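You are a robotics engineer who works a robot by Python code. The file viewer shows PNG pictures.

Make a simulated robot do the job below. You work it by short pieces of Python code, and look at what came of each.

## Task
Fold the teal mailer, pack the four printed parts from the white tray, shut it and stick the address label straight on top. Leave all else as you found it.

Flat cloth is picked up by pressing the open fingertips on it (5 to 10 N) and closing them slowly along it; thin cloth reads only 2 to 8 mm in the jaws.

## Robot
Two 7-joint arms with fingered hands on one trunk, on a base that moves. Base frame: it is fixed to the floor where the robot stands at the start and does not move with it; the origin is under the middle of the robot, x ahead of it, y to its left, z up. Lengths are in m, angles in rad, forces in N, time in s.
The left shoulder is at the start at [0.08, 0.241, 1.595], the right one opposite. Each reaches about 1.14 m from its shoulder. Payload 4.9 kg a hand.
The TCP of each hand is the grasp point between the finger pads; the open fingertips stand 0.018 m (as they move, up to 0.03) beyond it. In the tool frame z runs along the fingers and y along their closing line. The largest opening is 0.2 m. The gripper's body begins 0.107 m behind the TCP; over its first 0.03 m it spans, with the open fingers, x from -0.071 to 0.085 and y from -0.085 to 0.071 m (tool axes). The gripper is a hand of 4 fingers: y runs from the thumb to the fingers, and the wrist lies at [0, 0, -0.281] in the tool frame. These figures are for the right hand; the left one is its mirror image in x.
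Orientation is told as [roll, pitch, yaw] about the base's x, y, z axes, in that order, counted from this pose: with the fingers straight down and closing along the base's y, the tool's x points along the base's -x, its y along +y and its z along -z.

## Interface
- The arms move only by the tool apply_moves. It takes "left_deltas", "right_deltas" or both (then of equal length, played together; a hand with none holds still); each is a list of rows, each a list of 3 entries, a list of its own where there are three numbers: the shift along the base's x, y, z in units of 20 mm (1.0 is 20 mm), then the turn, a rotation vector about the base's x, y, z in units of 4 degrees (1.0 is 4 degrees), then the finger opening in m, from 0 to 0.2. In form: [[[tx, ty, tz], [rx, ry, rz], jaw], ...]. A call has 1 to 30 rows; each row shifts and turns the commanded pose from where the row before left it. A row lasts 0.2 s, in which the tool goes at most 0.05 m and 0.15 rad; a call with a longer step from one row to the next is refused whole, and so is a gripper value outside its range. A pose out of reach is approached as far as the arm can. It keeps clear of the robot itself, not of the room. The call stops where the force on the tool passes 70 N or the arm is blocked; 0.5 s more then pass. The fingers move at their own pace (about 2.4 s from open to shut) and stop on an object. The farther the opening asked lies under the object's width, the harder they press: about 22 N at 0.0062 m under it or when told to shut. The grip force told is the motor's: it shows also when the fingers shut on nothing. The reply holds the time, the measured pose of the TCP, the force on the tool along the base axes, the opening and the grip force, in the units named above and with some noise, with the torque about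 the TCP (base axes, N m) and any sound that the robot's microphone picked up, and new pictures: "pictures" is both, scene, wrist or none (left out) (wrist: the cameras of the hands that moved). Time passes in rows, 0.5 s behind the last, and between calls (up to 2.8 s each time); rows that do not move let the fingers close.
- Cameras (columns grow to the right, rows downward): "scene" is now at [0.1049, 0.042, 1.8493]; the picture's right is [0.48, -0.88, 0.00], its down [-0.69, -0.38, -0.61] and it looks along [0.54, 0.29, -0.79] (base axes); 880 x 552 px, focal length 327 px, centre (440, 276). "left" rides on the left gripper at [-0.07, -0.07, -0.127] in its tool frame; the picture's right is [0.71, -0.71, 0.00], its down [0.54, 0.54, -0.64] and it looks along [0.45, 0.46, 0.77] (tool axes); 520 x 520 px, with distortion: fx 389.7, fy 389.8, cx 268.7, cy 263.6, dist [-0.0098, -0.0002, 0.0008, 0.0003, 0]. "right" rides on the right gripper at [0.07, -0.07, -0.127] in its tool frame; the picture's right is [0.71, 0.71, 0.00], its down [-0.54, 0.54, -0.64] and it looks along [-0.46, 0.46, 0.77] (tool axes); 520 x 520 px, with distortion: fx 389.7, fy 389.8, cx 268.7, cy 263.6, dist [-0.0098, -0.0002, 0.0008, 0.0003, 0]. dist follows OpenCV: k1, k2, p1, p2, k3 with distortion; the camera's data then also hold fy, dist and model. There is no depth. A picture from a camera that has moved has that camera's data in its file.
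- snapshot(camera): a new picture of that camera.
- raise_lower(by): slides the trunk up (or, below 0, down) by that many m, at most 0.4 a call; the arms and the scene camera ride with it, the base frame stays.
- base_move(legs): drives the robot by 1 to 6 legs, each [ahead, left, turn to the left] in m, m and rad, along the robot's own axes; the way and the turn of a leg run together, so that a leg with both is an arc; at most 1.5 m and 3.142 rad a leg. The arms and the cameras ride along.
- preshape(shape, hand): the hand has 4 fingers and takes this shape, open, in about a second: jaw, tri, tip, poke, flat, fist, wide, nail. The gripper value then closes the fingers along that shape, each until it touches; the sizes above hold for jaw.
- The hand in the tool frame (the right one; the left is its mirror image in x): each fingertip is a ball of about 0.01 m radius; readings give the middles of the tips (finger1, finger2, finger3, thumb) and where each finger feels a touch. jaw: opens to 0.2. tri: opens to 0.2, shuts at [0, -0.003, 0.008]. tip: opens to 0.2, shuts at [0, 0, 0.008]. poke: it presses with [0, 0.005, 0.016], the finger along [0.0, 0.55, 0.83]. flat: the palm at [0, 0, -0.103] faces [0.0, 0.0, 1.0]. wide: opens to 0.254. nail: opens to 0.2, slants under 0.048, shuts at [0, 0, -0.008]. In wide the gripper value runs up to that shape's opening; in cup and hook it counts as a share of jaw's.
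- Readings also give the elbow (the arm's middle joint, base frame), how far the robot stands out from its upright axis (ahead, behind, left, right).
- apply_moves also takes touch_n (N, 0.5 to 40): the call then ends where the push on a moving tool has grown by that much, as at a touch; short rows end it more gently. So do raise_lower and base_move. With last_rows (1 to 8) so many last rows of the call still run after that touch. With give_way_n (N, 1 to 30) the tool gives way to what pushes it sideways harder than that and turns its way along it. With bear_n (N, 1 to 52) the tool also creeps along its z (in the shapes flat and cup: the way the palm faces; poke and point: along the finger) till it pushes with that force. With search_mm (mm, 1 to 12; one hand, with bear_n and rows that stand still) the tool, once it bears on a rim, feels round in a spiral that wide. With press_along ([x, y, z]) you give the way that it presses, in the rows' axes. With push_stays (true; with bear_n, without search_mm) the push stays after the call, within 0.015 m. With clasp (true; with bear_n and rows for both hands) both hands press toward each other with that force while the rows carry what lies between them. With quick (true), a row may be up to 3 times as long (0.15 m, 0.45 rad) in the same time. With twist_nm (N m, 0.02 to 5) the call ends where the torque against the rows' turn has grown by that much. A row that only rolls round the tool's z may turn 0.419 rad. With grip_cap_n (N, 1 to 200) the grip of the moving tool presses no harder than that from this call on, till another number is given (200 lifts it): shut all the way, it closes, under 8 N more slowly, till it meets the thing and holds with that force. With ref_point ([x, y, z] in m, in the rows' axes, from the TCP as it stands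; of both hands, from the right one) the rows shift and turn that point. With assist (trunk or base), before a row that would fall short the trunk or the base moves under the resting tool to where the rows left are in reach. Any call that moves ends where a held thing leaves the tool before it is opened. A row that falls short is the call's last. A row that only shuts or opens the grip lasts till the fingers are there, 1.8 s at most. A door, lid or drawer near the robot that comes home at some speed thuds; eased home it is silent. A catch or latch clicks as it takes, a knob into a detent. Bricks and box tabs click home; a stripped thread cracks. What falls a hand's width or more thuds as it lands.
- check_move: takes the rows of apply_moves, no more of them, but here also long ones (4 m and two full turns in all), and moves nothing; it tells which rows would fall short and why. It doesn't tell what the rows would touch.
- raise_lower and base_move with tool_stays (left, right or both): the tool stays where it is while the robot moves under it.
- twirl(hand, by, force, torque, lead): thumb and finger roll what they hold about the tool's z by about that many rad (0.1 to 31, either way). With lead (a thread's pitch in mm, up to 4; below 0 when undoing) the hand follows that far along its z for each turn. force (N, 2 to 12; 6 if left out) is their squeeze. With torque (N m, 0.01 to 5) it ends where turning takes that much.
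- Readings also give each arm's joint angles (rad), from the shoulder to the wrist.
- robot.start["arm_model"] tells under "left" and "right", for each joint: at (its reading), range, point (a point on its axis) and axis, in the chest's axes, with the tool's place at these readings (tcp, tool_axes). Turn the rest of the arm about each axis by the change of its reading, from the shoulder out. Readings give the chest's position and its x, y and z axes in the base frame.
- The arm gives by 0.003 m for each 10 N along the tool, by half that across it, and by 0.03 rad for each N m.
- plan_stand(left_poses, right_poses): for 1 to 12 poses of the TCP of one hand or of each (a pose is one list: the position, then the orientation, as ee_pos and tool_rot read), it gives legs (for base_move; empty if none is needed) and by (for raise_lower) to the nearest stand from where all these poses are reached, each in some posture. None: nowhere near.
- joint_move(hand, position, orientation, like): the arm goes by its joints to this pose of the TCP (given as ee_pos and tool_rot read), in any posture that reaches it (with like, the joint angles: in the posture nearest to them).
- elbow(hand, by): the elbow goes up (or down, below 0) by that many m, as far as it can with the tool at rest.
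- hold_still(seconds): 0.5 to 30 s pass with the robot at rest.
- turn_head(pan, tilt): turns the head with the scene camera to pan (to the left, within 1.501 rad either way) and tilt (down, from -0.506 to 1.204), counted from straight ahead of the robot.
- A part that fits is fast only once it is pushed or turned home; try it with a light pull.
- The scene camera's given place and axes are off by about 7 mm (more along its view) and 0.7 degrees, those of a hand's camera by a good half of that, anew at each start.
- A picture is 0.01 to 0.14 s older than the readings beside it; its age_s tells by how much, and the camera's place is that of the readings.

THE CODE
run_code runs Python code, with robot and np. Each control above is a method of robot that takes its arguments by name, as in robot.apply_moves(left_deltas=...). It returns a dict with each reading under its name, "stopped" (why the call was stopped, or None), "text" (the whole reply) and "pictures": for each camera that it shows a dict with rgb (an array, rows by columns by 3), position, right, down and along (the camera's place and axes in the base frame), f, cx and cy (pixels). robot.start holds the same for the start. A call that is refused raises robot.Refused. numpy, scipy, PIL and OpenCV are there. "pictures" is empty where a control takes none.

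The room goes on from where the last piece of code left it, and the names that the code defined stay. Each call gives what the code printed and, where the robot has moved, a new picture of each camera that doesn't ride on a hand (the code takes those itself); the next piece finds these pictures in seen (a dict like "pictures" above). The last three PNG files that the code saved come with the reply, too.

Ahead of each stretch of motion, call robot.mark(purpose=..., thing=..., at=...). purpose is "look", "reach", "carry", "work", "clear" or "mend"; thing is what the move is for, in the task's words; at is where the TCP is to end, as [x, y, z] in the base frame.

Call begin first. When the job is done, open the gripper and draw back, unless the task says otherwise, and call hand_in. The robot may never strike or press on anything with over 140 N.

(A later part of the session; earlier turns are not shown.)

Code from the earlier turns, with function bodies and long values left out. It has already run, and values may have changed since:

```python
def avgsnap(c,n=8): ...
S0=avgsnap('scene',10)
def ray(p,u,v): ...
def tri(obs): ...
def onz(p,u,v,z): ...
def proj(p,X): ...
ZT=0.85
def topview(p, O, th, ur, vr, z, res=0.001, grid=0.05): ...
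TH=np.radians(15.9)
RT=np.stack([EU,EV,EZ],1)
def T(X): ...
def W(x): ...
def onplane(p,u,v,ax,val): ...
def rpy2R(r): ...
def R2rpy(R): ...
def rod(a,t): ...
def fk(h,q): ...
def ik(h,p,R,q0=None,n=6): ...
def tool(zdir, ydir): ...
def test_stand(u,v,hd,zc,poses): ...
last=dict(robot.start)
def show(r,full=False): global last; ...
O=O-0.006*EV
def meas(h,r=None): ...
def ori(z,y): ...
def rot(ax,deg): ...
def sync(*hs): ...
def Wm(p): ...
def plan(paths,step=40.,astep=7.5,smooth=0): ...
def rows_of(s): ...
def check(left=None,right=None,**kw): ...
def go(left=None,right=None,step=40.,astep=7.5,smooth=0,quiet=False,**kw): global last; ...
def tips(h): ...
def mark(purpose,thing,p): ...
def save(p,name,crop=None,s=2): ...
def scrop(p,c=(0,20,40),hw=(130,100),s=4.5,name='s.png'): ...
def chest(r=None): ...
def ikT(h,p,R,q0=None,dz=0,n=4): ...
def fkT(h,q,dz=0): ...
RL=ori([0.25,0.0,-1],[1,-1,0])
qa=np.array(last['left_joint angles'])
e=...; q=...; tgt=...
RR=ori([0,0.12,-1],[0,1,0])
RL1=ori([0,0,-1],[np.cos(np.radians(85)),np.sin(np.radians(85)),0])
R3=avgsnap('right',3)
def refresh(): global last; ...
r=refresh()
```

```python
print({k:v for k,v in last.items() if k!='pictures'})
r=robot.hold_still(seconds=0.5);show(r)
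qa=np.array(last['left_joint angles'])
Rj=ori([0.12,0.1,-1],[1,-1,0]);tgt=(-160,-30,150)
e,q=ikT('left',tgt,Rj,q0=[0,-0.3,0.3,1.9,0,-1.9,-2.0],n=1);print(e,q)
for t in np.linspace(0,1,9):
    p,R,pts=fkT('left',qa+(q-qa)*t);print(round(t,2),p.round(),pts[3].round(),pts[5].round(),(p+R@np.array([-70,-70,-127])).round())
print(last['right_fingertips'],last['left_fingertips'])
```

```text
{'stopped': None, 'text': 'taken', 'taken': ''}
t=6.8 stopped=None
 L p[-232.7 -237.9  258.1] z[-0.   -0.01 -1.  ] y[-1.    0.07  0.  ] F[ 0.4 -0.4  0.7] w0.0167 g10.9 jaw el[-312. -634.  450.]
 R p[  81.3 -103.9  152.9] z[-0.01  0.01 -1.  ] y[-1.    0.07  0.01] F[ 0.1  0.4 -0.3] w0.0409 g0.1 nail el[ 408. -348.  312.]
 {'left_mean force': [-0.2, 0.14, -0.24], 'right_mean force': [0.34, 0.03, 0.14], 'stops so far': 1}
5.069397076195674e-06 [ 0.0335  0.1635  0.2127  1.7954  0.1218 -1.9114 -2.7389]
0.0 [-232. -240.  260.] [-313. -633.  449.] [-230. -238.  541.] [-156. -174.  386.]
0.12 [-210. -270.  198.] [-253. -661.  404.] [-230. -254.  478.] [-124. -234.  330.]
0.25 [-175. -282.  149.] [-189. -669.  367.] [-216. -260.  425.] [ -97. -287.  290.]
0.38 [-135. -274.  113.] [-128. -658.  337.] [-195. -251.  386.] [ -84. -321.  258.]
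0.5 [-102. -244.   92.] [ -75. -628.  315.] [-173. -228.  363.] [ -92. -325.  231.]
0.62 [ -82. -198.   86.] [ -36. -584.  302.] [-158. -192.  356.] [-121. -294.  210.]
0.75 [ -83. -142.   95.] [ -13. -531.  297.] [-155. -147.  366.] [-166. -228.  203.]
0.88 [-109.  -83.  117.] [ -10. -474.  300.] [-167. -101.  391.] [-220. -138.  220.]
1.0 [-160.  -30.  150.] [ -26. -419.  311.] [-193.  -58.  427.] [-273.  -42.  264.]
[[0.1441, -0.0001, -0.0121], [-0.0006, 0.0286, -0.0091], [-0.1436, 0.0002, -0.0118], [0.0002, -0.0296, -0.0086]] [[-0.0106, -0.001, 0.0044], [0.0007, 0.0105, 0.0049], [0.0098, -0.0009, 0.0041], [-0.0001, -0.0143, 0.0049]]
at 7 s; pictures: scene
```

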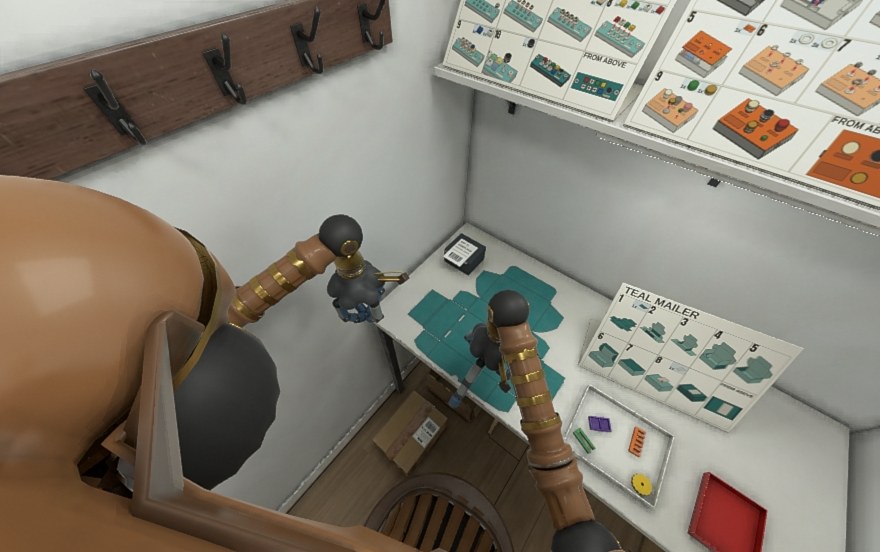

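```python
Rj=ori([0.15,0.1,-1],[1,-1,0]);tgt=(-150,-20,110)
e,q=ikT('left',tgt,Rj,q0=[-0.1,-0.2,0.4,1.9,0,-1.9,-2.0],n=1);print(e,q)
P=np.array([fkT('left',qa+(q-qa)*t)[0] for t in np.linspace(0,1,11)]);print(P.max(0),P.min(0))
mark('reach','floor of the teal mailer',tgt)
if P[:,0].max()<-70 and P[:,2].min()>50:
    r=robot.joint_move(hand='left',position=Wm(tgt),orientation=[float(x) for x in R2rpy(RT@Rj)],like=[float(x) for x in q]);show(r);sync('left')
    print(r['left_joint angles'])
R3=avgsnap('right',3);L3=avgsnap('left',3)
save(R3,'r.png');save(L3,'l.png')
```

```text
5.364309488599264e-06 [-0.0639  0.1647  0.3142  1.6969  0.1294 -1.8228 -2.7527]
[-87.4657 -19.9734 259.8211] [-231.7191 -272.2916   64.5332]
t=14.9 stopped=None
 L p[-149.6  -20.1  109.5] z[ 0.15  0.1  -0.98] y[ 0.71 -0.71  0.03] F[-0.5  0.3  0.5] w0.0113 g0.0 jaw el[ -15. -417.  309.]
 R p[  81.3 -103.8  152.9] z[-0.01  0.01 -1.  ] y[-1.    0.07  0.01] F[ 0.2 -0.7  0.2] w0.0401 g0.0 nail el[ 407. -350.  313.]
 {'stops so far': 1}
[-0.105, 0.159, 0.363, 1.71, 0.127, -1.826, -2.756]
at 15 s; pictures: scene, r.png, l.png
```

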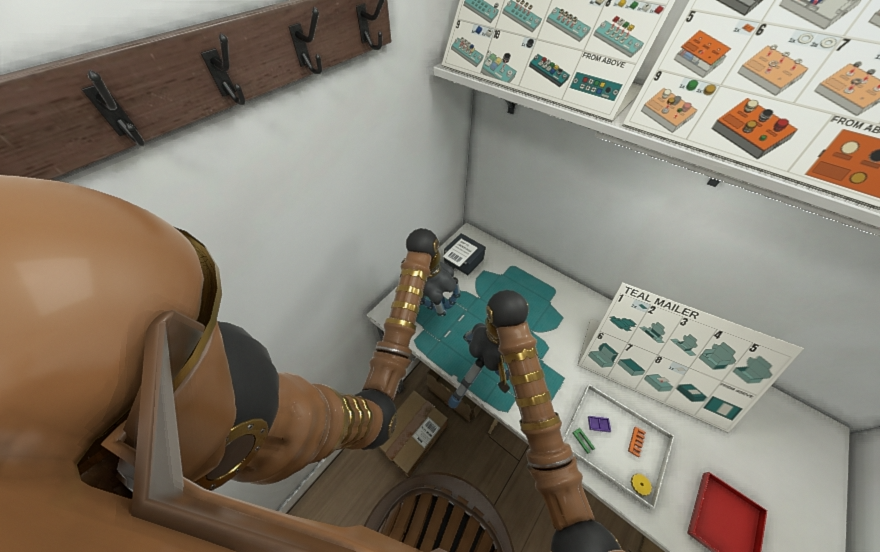

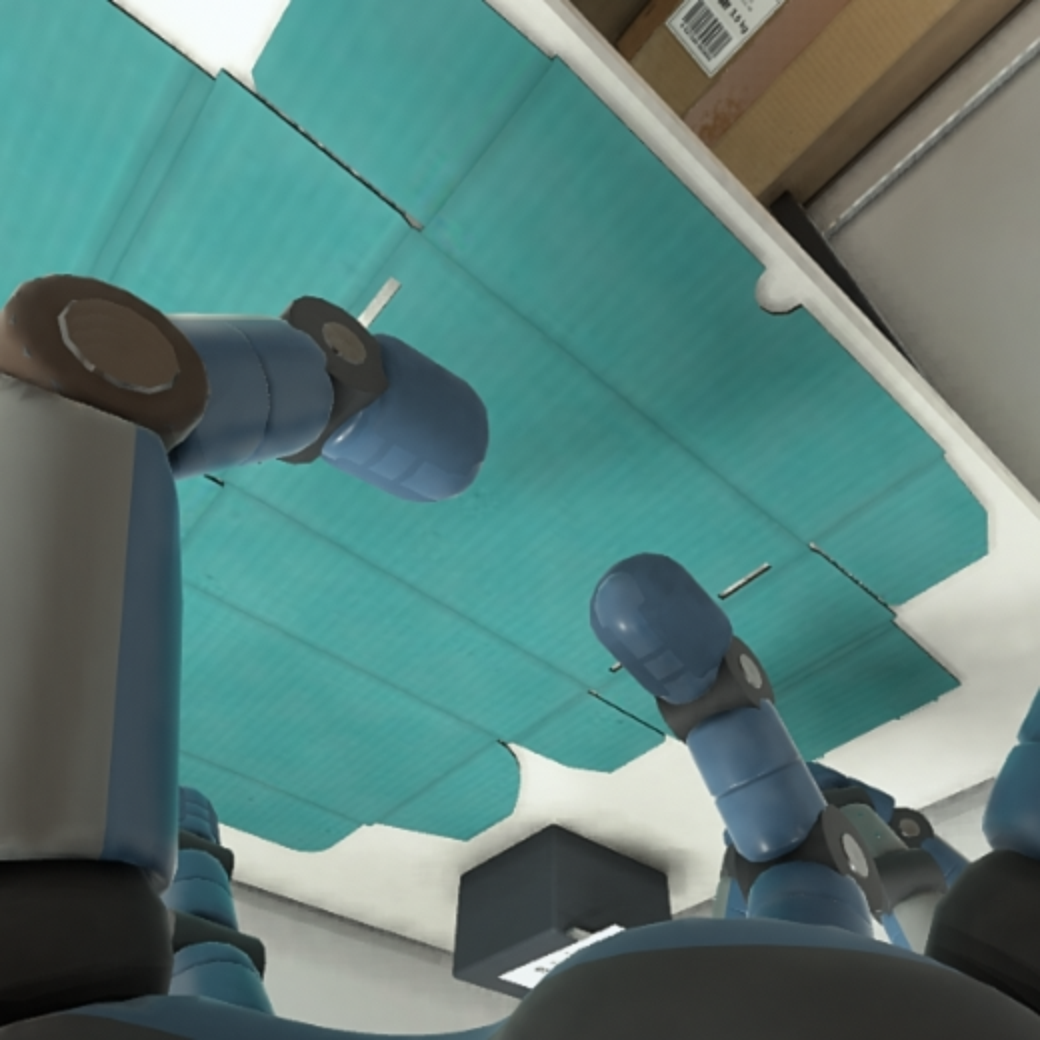

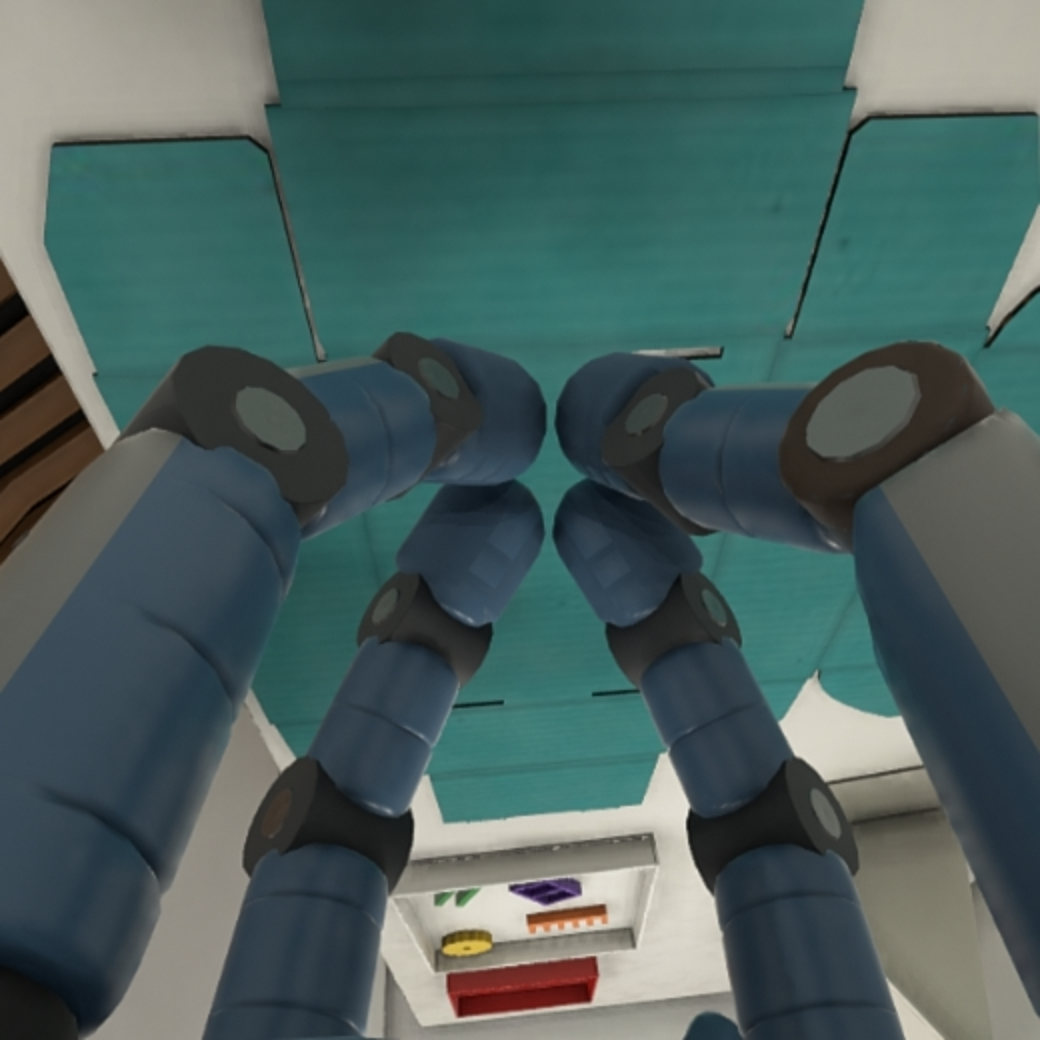

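```python
S3=avgsnap('scene',6)
save(S3,'s.png',(560,270,820,520),6)
def triT(obs):
    X,e=tri(obs);return np.round(T(X)*1000,1),e
print('card TL',triT([(S0,495+192/12,190+70/12),(S3,623.5,283.5)]))
print('card TR',triT([(S0,495+1660/12,190+97/12),(S3,803,348.5)]))
print('card BL',triT([(S0,495+90/12,190+1035/12),(S3,579.5,364)]))
print('card BR',triT([(S0,495+1432/12,190+1058/12),(S3,727.5,431)]))
im=topview(S3,O,TH,(0.25,0.85),(-0.2,0.3),ZT,0.0005);im.save('top.png')
```

```text
card TL (array([255.2, 242.1, 302.4]), [0.0011, 0.0011])
card TR (array([650. , 320. , 299.7]), [0.0025, 0.0025])
card BL (array([283.7, 143.6,  -3.3]), [0.0017, 0.0017])
card BR (array([686.5, 199.4,  26.4]), [0.0037, 0.0037])
at 15 s; pictures: s.png, top.png
```

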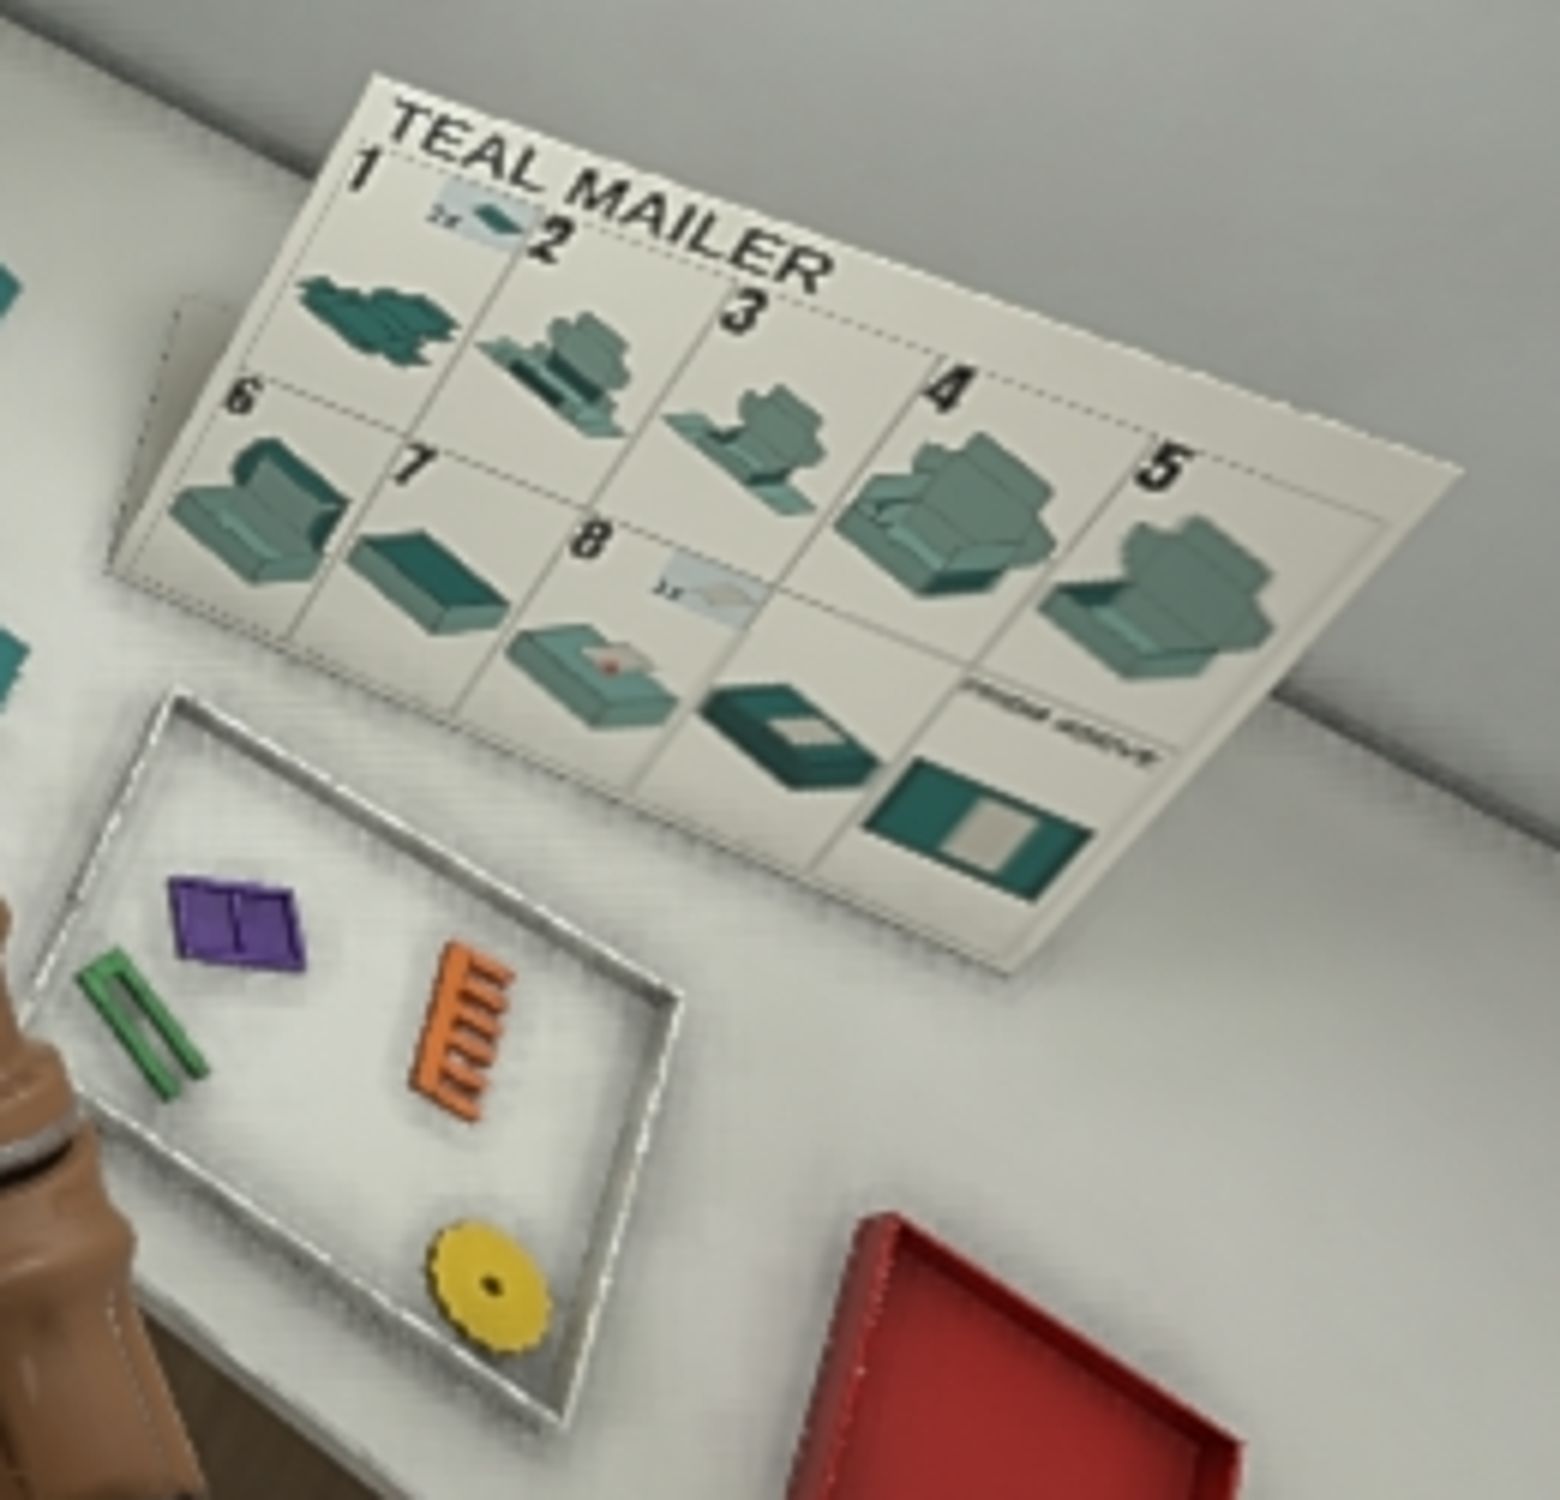

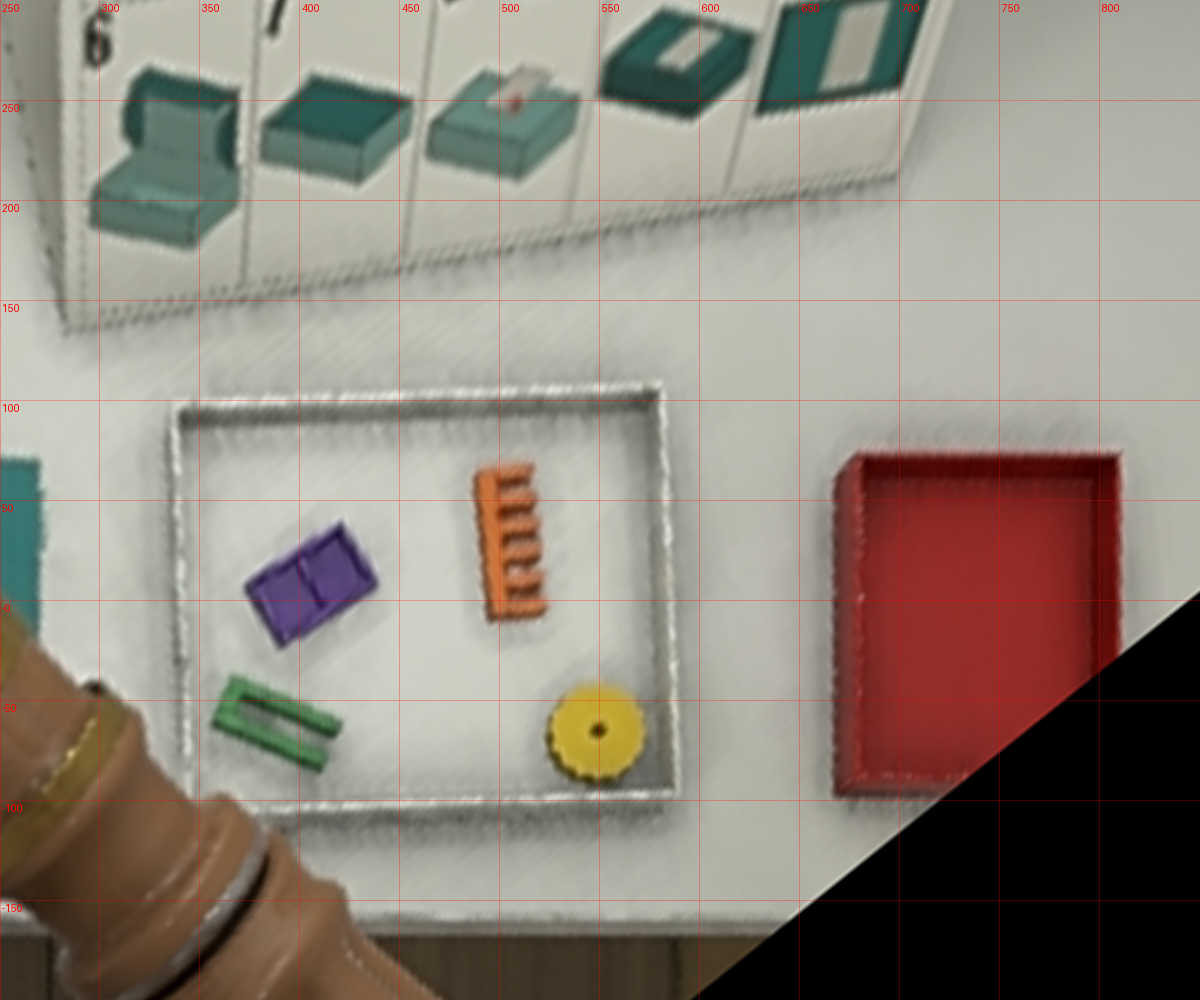

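```python
def toolcam(p,h,r=None):
    r=r or last;P=np.array(r[h+'_ee_pos']);R=rpy2R(r[h+'_tool_rot']);q=dict(p)
    q['position']=R.T@(p['position']-P)
    for k in ('right','down','along'): q[k]=R.T@p[k]
    return q
cr=toolcam(R3,'right');cl=toolcam(L3,'left')
def onpl(c,u,v,ax,val):
    o,d=ray(c,u/2,v/2);return np.round((o+d*(val-o[ax])/d[ax])*1000,1)
print('nail thumb PIP',onpl(cr,118,343,0,0.012),'DIP',onpl(cr,345,345,0,0.0105))
print('nail f2 PIP',onpl(cr,853,853,0,0.012),'DIP',onpl(cr,750,668,0,0.0105))
print('jaw thumb',onpl(cl,862,412,0,-0.012),onpl(cl,645,413,0,-0.0105),'f2',onpl(cl,275,812,0,-0.012),onpl(cl,385,603,0,-0.0105))
print('jaw open f2',onpl(cr,902,912,0,0.012),onpl(cr,872,770,0,0.0105))
print(last['left_fingertips'],last['right_fingertips'])
print([ (proj(cr,np.array(t))*2).round() for t in last['right_fingertips']],[ (proj(cl,np.array(t))*2).round() for t in last['left_fingertips']])
```

```text
nail thumb PIP [ 12.  -74.3 -51.4] DIP [ 10.5 -52.3 -18.9]
nail f2 PIP [ 12.   69.7 -52.6] DIP [ 10.5  50.8 -19. ]
jaw thumb [-12.  -62.6 -51.4] [-10.5 -34.7 -17.8] f2 [-12.   55.3 -51.5] [-10.5  34.5 -12.5]
jaw open f2 [ 12.   83.7 -58.9] [ 10.5  99.6 -20.8]
[[-0.0151, 0.0001, 0.0081], [-0.0006, 0.0159, 0.0076], [0.0151, 0.0002, 0.0084], [-0.0004, -0.0153, 0.0079]] [[0.1458, 0.0002, -0.014], [-0.0002, 0.0297, -0.0087], [-0.1463, -0.0002, -0.013], [0.0006, -0.0307, -0.0081]]
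[array([1515., -167.]), array([640., 607.]), array([165., 824.]), array([423., 432.])] [array([486., 436.]), array([486., 518.]), array([586., 516.]), array([591., 434.])]
at 15 s; pictures: none, as the robot has not moved
```

```python
def ikS(h,p,R,st,q0):
    C=W([st[0],st[1],0]);C[2]=st[3];Rc=rod([0,0,1],TH+np.radians(st[2]))
    e,q=ik(h,Rc.T@(W(np.array(p)/1000)-C),Rc.T@RT@R,q0=q0,n=1);pts=T(fk(h,q)[2]@Rc.T+C)*1000
    return round(e*1000,1),np.round(q,2),pts[3].round(),pts[5].round()
def yawv(d): return np.array([np.cos(np.radians(d)),np.sin(np.radians(d)),0])
RH=rot([1,0,0],30)@ori([0,0,-1],[1,-1,0])
RS=ori(np.array([0,0,-1])+np.tan(np.radians(6))*yawv(250),yawv(250))
st=(0.27,-0.535,20,1.43);ql=last['left_joint angles'];qr=last['right_joint angles']
print(ikS('left',(-10,-31,34),RH,st,ql));print(ikS('left',(-10,-96,34),RH,st,ql))
print(ikS('right',(73,285,2),RS,st,[0.5,1,-0.3,0.6,0,-1.6,-2]))
print(ikS('right',(70,-70,262),rot([1,0,0],40)@RS,st,[0.5,1,-0.3,1.6,0,-1.6,-2]))
print(ikS('left',(-260,-65,2),ori([0.1,0,-1],[1,0,0]),st,ql))
print(ikS('left',(-60,-205,5),rot([1,0,0],35)@ori([0,0,-1],[1,1,0]),st,ql))
print(ikS('right',(260,-65,2),ori([-0.1,0,-1],[-1,0,0]),st,qr))
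print(ikS('right',(550,-65,10),ori([0,0,-1],[-1,0,0]),st,qr))
```

```text
(np.float64(0.0), array([-0.34, -0.13,  0.06,  2.15,  0.05, -1.51, -2.42]), array([  17., -559.,  132.]), array([ -10., -171.,  277.]))
(np.float64(0.0), array([-0.28, -0.28,  0.03,  2.28,  0.05, -1.49, -2.43]), array([  24., -626.,  139.]), array([ -10., -236.,  277.]))
(np.float64(0.0), array([-0.09,  0.95, -0.27,  0.56,  0.3 , -1.56, -2.22]), array([299., -34., 352.]), array([ 83., 313., 281.]))
(np.float64(0.0), array([-1.55,  0.4 ,  0.8 ,  2.29, -0.89, -2.  , -2.34]), array([ 275., -416.,  179.]), array([  80., -228.,  494.]))
(np.float64(0.0), array([-0.32,  0.36,  0.7 ,  1.65, -0.17, -2.  , -2.32]), array([ -12., -356.,  175.]), array([-288.,  -65.,  281.]))
(np.float64(0.0), array([ 0.43, -0.62, -0.2 ,  2.38,  0.25, -1.28, -1.45]), array([ 185., -698.,  192.]), array([ -60., -366.,  235.]))
(np.float64(0.0), array([-0.16, -0.14, -0.02,  2.18,  0.09, -1.99, -1.  ]), array([ 483., -399.,  131.]), array([288., -65., 281.]))
(np.float64(0.0), array([-0.49, -0.39,  0.85,  2.28,  0.32, -2.  , -1.41]), array([ 602., -454.,  156.]), array([550., -65., 291.]))
at 15 s; pictures: none, as the robot has not moved
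```

```python
mark('reach','lid edge of the teal mailer',(73,290,35))
r=robot.base_move(legs=[[0.029,-0.022,0.176]],tool_stays='both');show(r);sync()
print(T(r['robot x, y, heading'][:2]+[0]),np.degrees(r['robot x, y, heading'][2]-TH),r['left_joint angles'],r['right_joint angles'])
PL=[((-70,-28,85),rot([1,0,0],18)@ori([0.07,0,-1],[1,-1,0]),0.06),((-10,-31,52),RH,0.06)]
PR=[((85,110,185),ori([0,0,-1],yawv(215)),0.044),((73,290,195),RS,0.044)]
check(left=PL,right=PR)
```

```text
t=17.3 stopped=None
 L p[-149.3  -19.2  109.9] z[ 0.14  0.1  -0.98] y[ 0.7  -0.71  0.03] F[ 1.2  0.1 -0.6] w0.0113 g0.1 jaw el[ -13. -420.  316.]
 R p[  81.9 -103.2  151.1] z[-0.01  0.02 -1.  ] y[-1.    0.07  0.01] F[ 0.7 -0.6 -0.7] w0.0401 g0.1 nail el[ 417. -325.  302.]
 {'stops so far': 1}
[ 0.2718 -0.5317 -0.85  ] 20.36822843178111 [-0.185, 0.188, 0.269, 1.669, 0.127, -1.82, -2.759] [-0.333, 0.063, -0.3, 1.932, 0.012, -1.969, -0.508]
11 rows: every row is in reach
left fingertips at the last pose, as now bent (base frame): [[0.65, 0.44, 0.89], [0.655, 0.419, 0.889], [0.674, 0.425, 0.9], [0.668, 0.446, 0.901]]
right fingertips at the last pose, as now bent (base frame): [[0.981, 0.292, 1.059], [0.961, 0.44, 1.056], [1.002, 0.583, 1.058], [1.02, 0.436, 1.05]]
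at 17 s; pictures: scene
```

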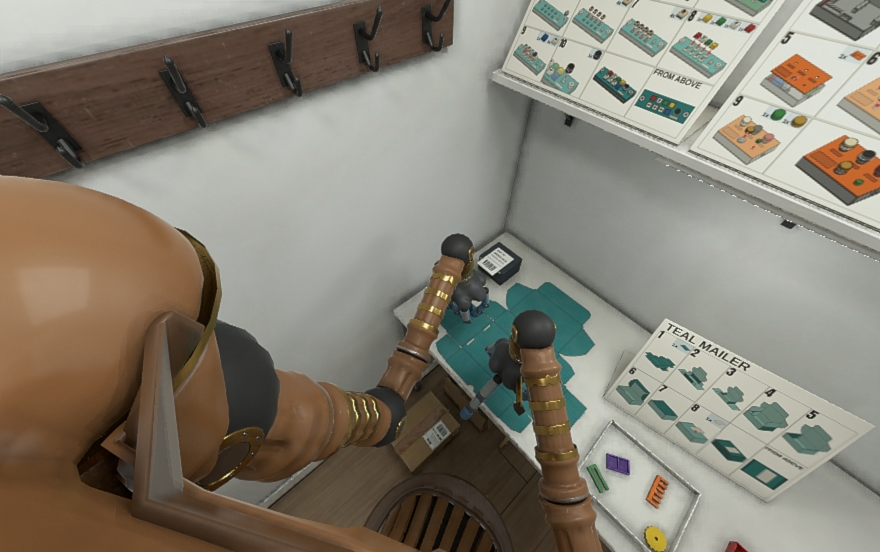

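```python
S4=seen['scene']
c,e=triT([(S0,297,56),(S4,493,81)]);print('shelf front-left lower corner',c,e)
print('lamp',triT([(S0,456,78),(S4,667,167)]))
if c[2]>560:
    mark('reach','floor and lid edge of the teal mailer',(73,290,35))
    r=go(left=PL,right=PR,smooth=1)
    print(r['left_joint angles'],r['right_joint angles'])
```

```text
shelf front-left lower corner [-375.7  229.   664.2] [0.0058, 0.0058]
lamp (array([ 75.7, 170.5, 673.4]), [0.0095, 0.0095])
t=20.6 stopped=None
 L p[ -9.9 -32.5  50.6] z[ 0.    0.5  -0.86] y[ 0.71 -0.61 -0.35] F[0.3 1.1 0. ] w0.0591 g0.0 jaw el[  17. -591.  300.]
 R p[ 75.4 290.2 192.6] z[-0.04 -0.1  -0.99] y[-0.34 -0.93  0.11] F[-0.5 -0.5 -0.3] w0.0433 g0.1 nail el[317. -30. 495.]
 {"left joints allow a turn about the tool's z of": [0.698, -6.283], "right joints allow a turn about the tool's z of": [5.411, -0.873], 'stops so far': 1}
  ! left off cmd by [ 0.1 -1.5 -1.4] deg 0.4
  ! right off cmd by [ 2.4  0.2 -2.4] deg 0.2
[-0.363, -0.209, 0.068, 1.871, 0.047, -1.134, -2.417] [-0.037, 0.89, -0.318, 0.756, 0.335, -1.677, -2.175]
at 21 s; pictures: scene
```

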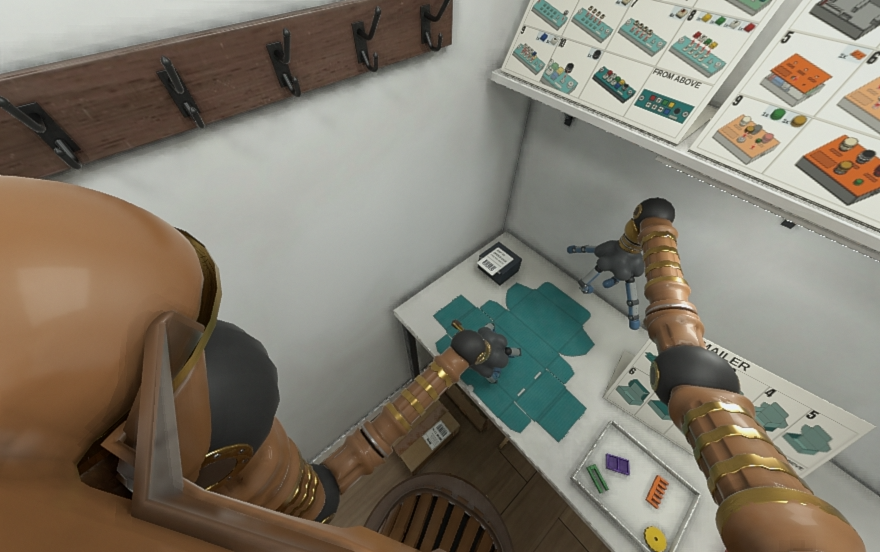

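```python
r=robot.raise_lower(by=-0.16,tool_stays='left');show(r);sync()
mark('reach','floor of the teal mailer',(-10,-31,33))
r=go(left=[((-10,-31,22),RH,0.06)],step=3,touch_n=4)
print(tips('left'));print(r['text'][-700:])
```

```text
t=23.5 stopped=None
 L p[ -9.5 -32.6  52.1] z[ 0.    0.5  -0.86] y[ 0.71 -0.61 -0.35] F[-0.4 -0.2  0.5] w0.0591 g0.1 jaw el[  13. -559.  137.]
 R p[ 74.5 291.7  34.4] z[-0.04 -0.1  -0.99] y[-0.34 -0.93  0.11] F[ 0.  -0.2  0.6] w0.0433 g0.1 nail el[313. -31. 338.]
 {'stops so far': 1}
t=25.7 stopped=stopped in row 8 (left hand): the force on the tool changed by as much as was asked; the commanded pose now lies on the row's line, as far along as the tool got
 L p[-10.3 -31.1  34.2] z[ 0.    0.5  -0.87] y[ 0.7  -0.62 -0.35] F[-0.5 -0.3  0.1] w0.0593 g0.2 jaw el[  18. -562.  139.]
 R p[ 74.5 291.7  34. ] z[-0.04 -0.1  -0.99] y[-0.34 -0.93  0.11] F[-0.2  0.5 -0.2] w0.0433 g0.0 nail el[315. -32. 337.]
 {'left_touch': [[-0.0373, 0.0054, 0.0192], [-0.0046, 0.0367, 0.0191], None, None], "left joints allow a turn about the tool's z of": [0.524, -5.411], 'stops so far': 1, 'stopped in row 8 (left hand)': "the force on the tool changed by as much as was asked; the commanded pose now lies on the row's line, as far along as the tool got"}
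[[-37.8963 -50.4234  13.6956]
 [ 17.0422 -51.3729  13.7905]
 [ 17.7507  -3.085   40.4476]
 [-38.2494  -2.5388  40.9273]]
, [-0.1463, -0.0002, -0.013], [-0.0001, -0.0315, -0.0085]]
right_joint angles: [-0.042, 0.894, -0.305, 0.749, 0.326, -1.676, -2.18]
right_elbow: [0.7466, 0.1182, 1.1869]
left joints allow a turn about the tool's z of: [0.524, -5.411]
trunk travel left (down, up): [-0.454, 0.386]
robot x, y, heading: [0.2543, 0.0233, 0.633]
stands out: [0.95, 0.3, 0.343, 0.322]
chest position: [0.2624, 0.0263, 1.4367]
chest axes: [[0.8059, 0.592, -0.0041], [-0.592, 0.8059, -0.0002], [0.0032, 0.0025, 1.0]]
head pan, tilt: [0.496, 0.906]
stops so far: 1
stopped in row 8 (left hand): the force on the tool changed by as much as was asked; the commanded pose now lies on the row's line, as far along as the tool got
at 26 s; pictures: scene
```

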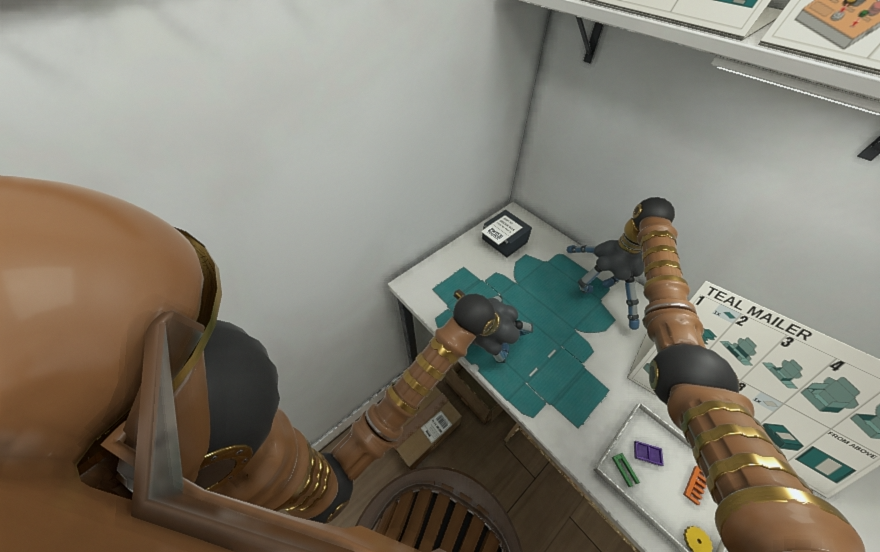

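```python
mark('work','teal mailer',(-10,-96,32))
r=go(left=[((-10,-31,32),RH,0.06),((-10,-96,32),RH,0.06)],step=12,bear_n=6,press_along=[0,0,-1],push_stays=True)
print(tips('left'))
R5=avgsnap('right',3);S5=avgsnap('scene',4)
save(R5,'r.png')
topview(R5,O,TH,(-0.15,0.2),(0.15,0.4),ZT+0.0025,0.0004,0.025).save('topR.png')
```

```text
t=27.6 stopped=None
 L p[-10.5 -94.5  34.5] z[-0.    0.51 -0.86] y[ 0.71 -0.61 -0.36] F[-0.   2.9  9.7] w0.0589 g0.0 jaw el[  15. -633.  148.]
 R p[ 74.8 291.5  34. ] z[-0.04 -0.1  -0.99] y[-0.34 -0.93  0.11] F[-0.9 -0.3  0.3] w0.0433 g0.0 nail el[315. -28. 335.]
 {'left_still pressing with': 6, 'left_touch': [[-0.0368, 0.0054, 0.0186], [-0.0044, 0.037, 0.019], None, None], "left joints allow a turn about the tool's z of": [0.698, -3.142], 'stops so far': 1}
[[ -39.022  -112.945    13.8566]
 [  17.6186 -113.7772   14.0724]
 [  17.3079  -66.3378   41.089 ]
 [ -38.6948  -66.1431   41.5414]]
at 28 s; pictures: scene, r.png, topR.png
```

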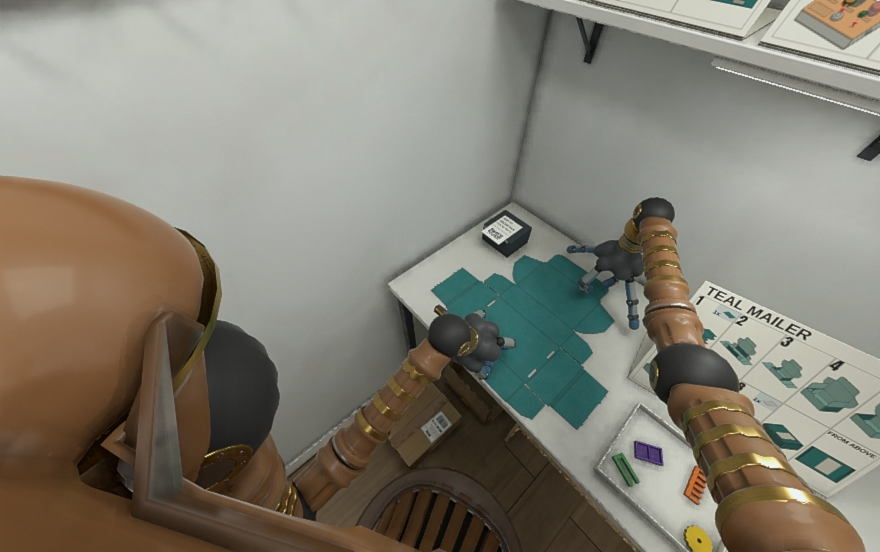

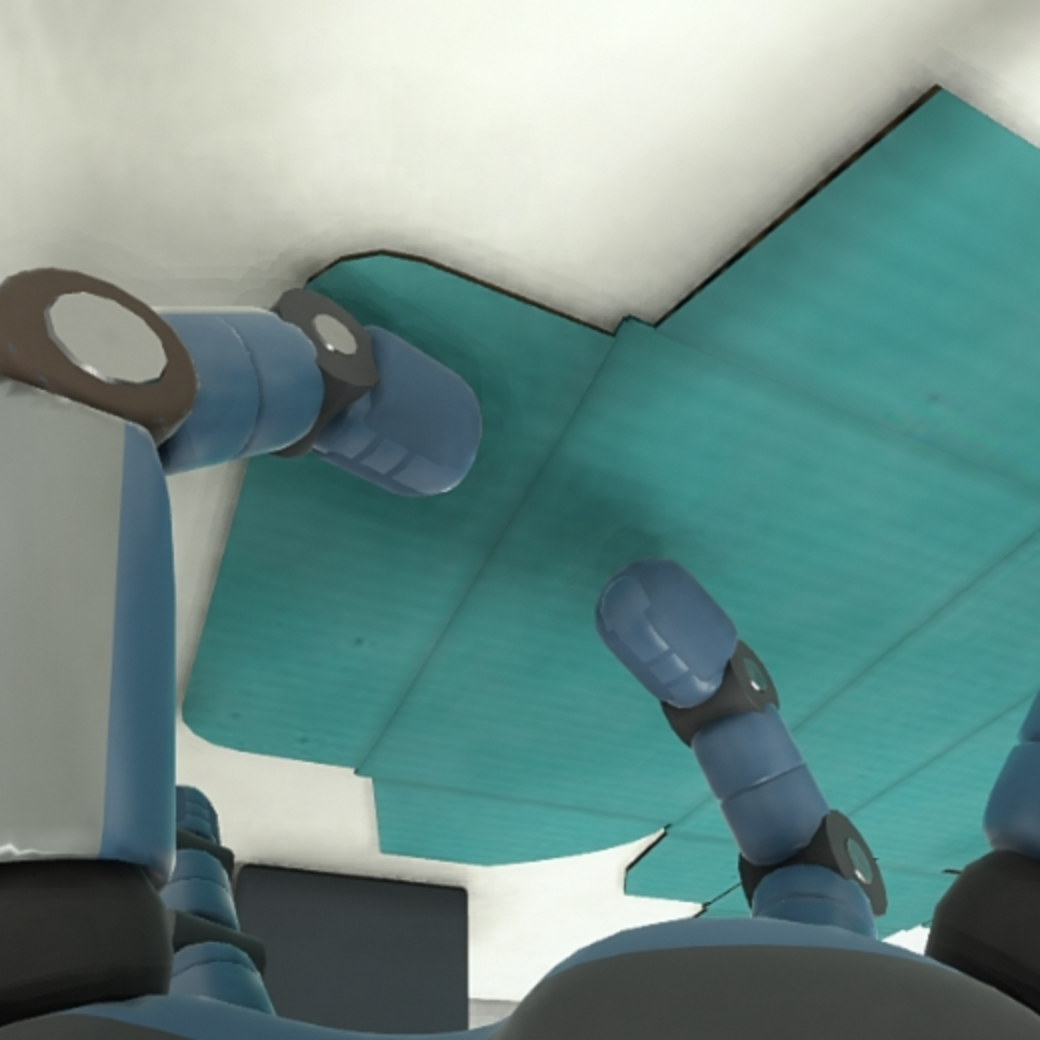

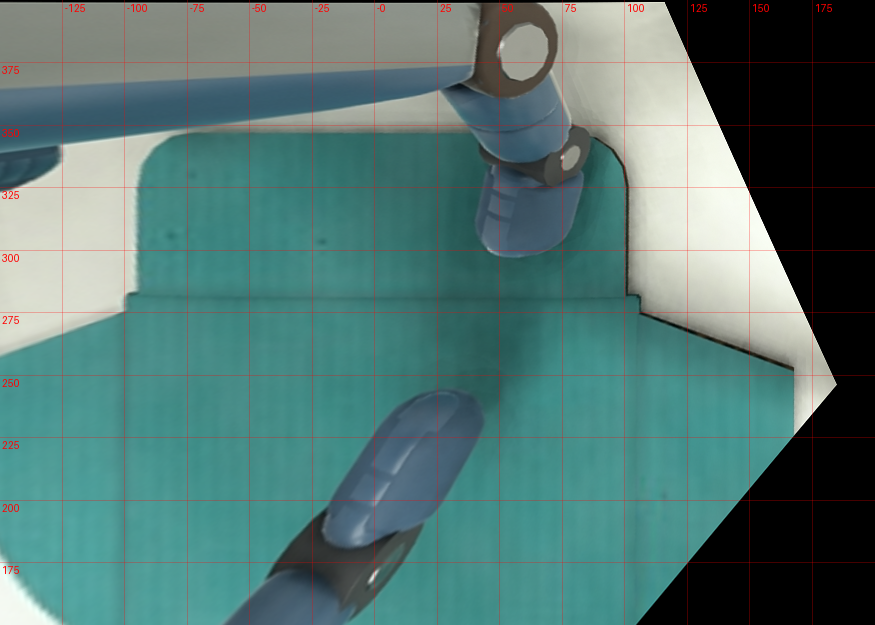

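```python
mark('reach','lid edge of the teal mailer',(66,337,12))
r=robot.raise_lower(by=-0.09,tool_stays='both');show(r);sync()
RS=ori(np.array([0,0,-1])+np.tan(np.radians(5))*yawv(250),yawv(250))
PL=[((-10,-85,41),RH,0.06),((-10,-38,41),RH,0.06),((-10,-31,36),RH,0.06)]
PR=[((72,305,32),RS,0.044),((68,332,22),RS,0.044),((67,337,13),RS,0.044)]
check(left=PL,right=PR,step=25)
```

```text
t=29.6 stopped=None
 L p[ -9.3 -96.1  35. ] z[-0.    0.5  -0.86] y[ 0.71 -0.61 -0.36] F[0.3 1.2 7.2] w0.0598 g0.1 jaw el[  12. -586.   48.]
 R p[ 74.5 291.7  34.2] z[-0.04 -0.1  -0.99] y[-0.34 -0.93  0.11] F[ 0.2  0.4 -0.5] w0.0433 g0.1 nail el[316. -24. 257.]
 {'left_still pressing with': 6, 'left_touch': [[-0.0384, 0.0061, 0.0194], [-0.0063, 0.0381, 0.0191], None, None], 'stops so far': 1}
4 rows: every row is in reach
left fingertips at the last pose, as now bent (base frame): [[0.631, 0.453, 0.864], [0.646, 0.399, 0.863], [0.693, 0.412, 0.892], [0.678, 0.467, 0.892]]
right fingertips at the last pose, as now bent (base frame): [[1.023, 0.312, 0.877], [1.002, 0.46, 0.873], [1.044, 0.603, 0.875], [1.065, 0.455, 0.868]]
at 30 s; pictures: scene
```

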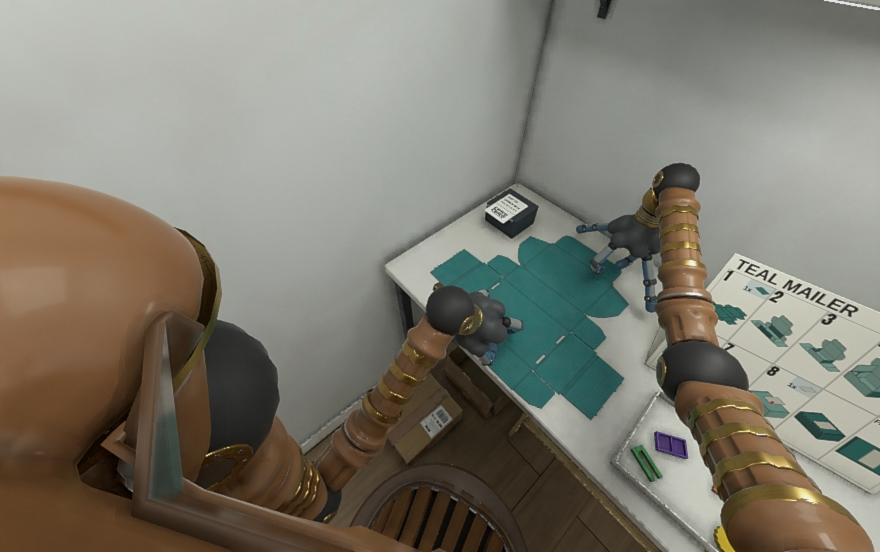

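```python
r=go(left=PL,right=PR,step=25,quiet=True)
r=go(left=[((-10,-31,34),RH,0.06)]+[(None,)]*3,bear_n=8,press_along=[0,0,-1],push_stays=True,quiet=True)
r=go(right=[((67,337,-3),RS,0.044)],step=2,touch_n=2)
print(tips('right'),tips('left'))
R5=avgsnap('right',3)
save(R5,'r.png',(60,100,400,400),3)
topview(R5,O,TH,(-0.15,0.2),(0.2,0.42),ZT+0.0025,0.0004,0.025).save('topR.png')
```

```text
t=34.6 stopped=stopped in row 7 (right hand): the force on the tool changed by as much as was asked; the commanded pose now lies on the row's line, as far along as the tool got
 L p[ -9.3 -31.7  35.2] z[ 0.    0.5  -0.87] y[ 0.71 -0.61 -0.35] F[0.1 1.2 8. ] w0.0592 g0.1 jaw el[  14. -519.   49.]
 R p[ 68.3 336.4   3.3] z[-0.03 -0.08 -1.  ] y[-0.34 -0.94  0.08] F[0.3 0.4 0.2] w0.0433 g0.0 nail el[290.   2. 319.]
 {'left_still pressing with': 8, 'left_touch': [[-0.0379, 0.0059, 0.0185], [-0.006, 0.0381, 0.019], None, None], 'right_touch': [None, None, None, [0.0002, -0.0336, 0.0027]], "right joints allow a turn about the tool's z of": [5.411, -0.873], 'stops so far': 1, 'stopped in row 7 (right hand)': "the force on the tool changed by as much as was asked; the commanded pose now lies on the row's line, as far along as the tool got"}
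[[205.5318 287.1906  17.7038]
 [ 57.3244 307.0539  14.5024]
 [-68.6161 388.0017  15.7971]
 [ 79.2749 366.6074   9.0947]] [[-35.9281 -52.0766  14.0561]
 [ 18.5895 -51.6385  14.5935]
 [ 18.5781  -3.5732  41.6507]
 [-37.425   -3.2924  41.9887]]
at 35 s; pictures: scene, r.png, topR.png
```

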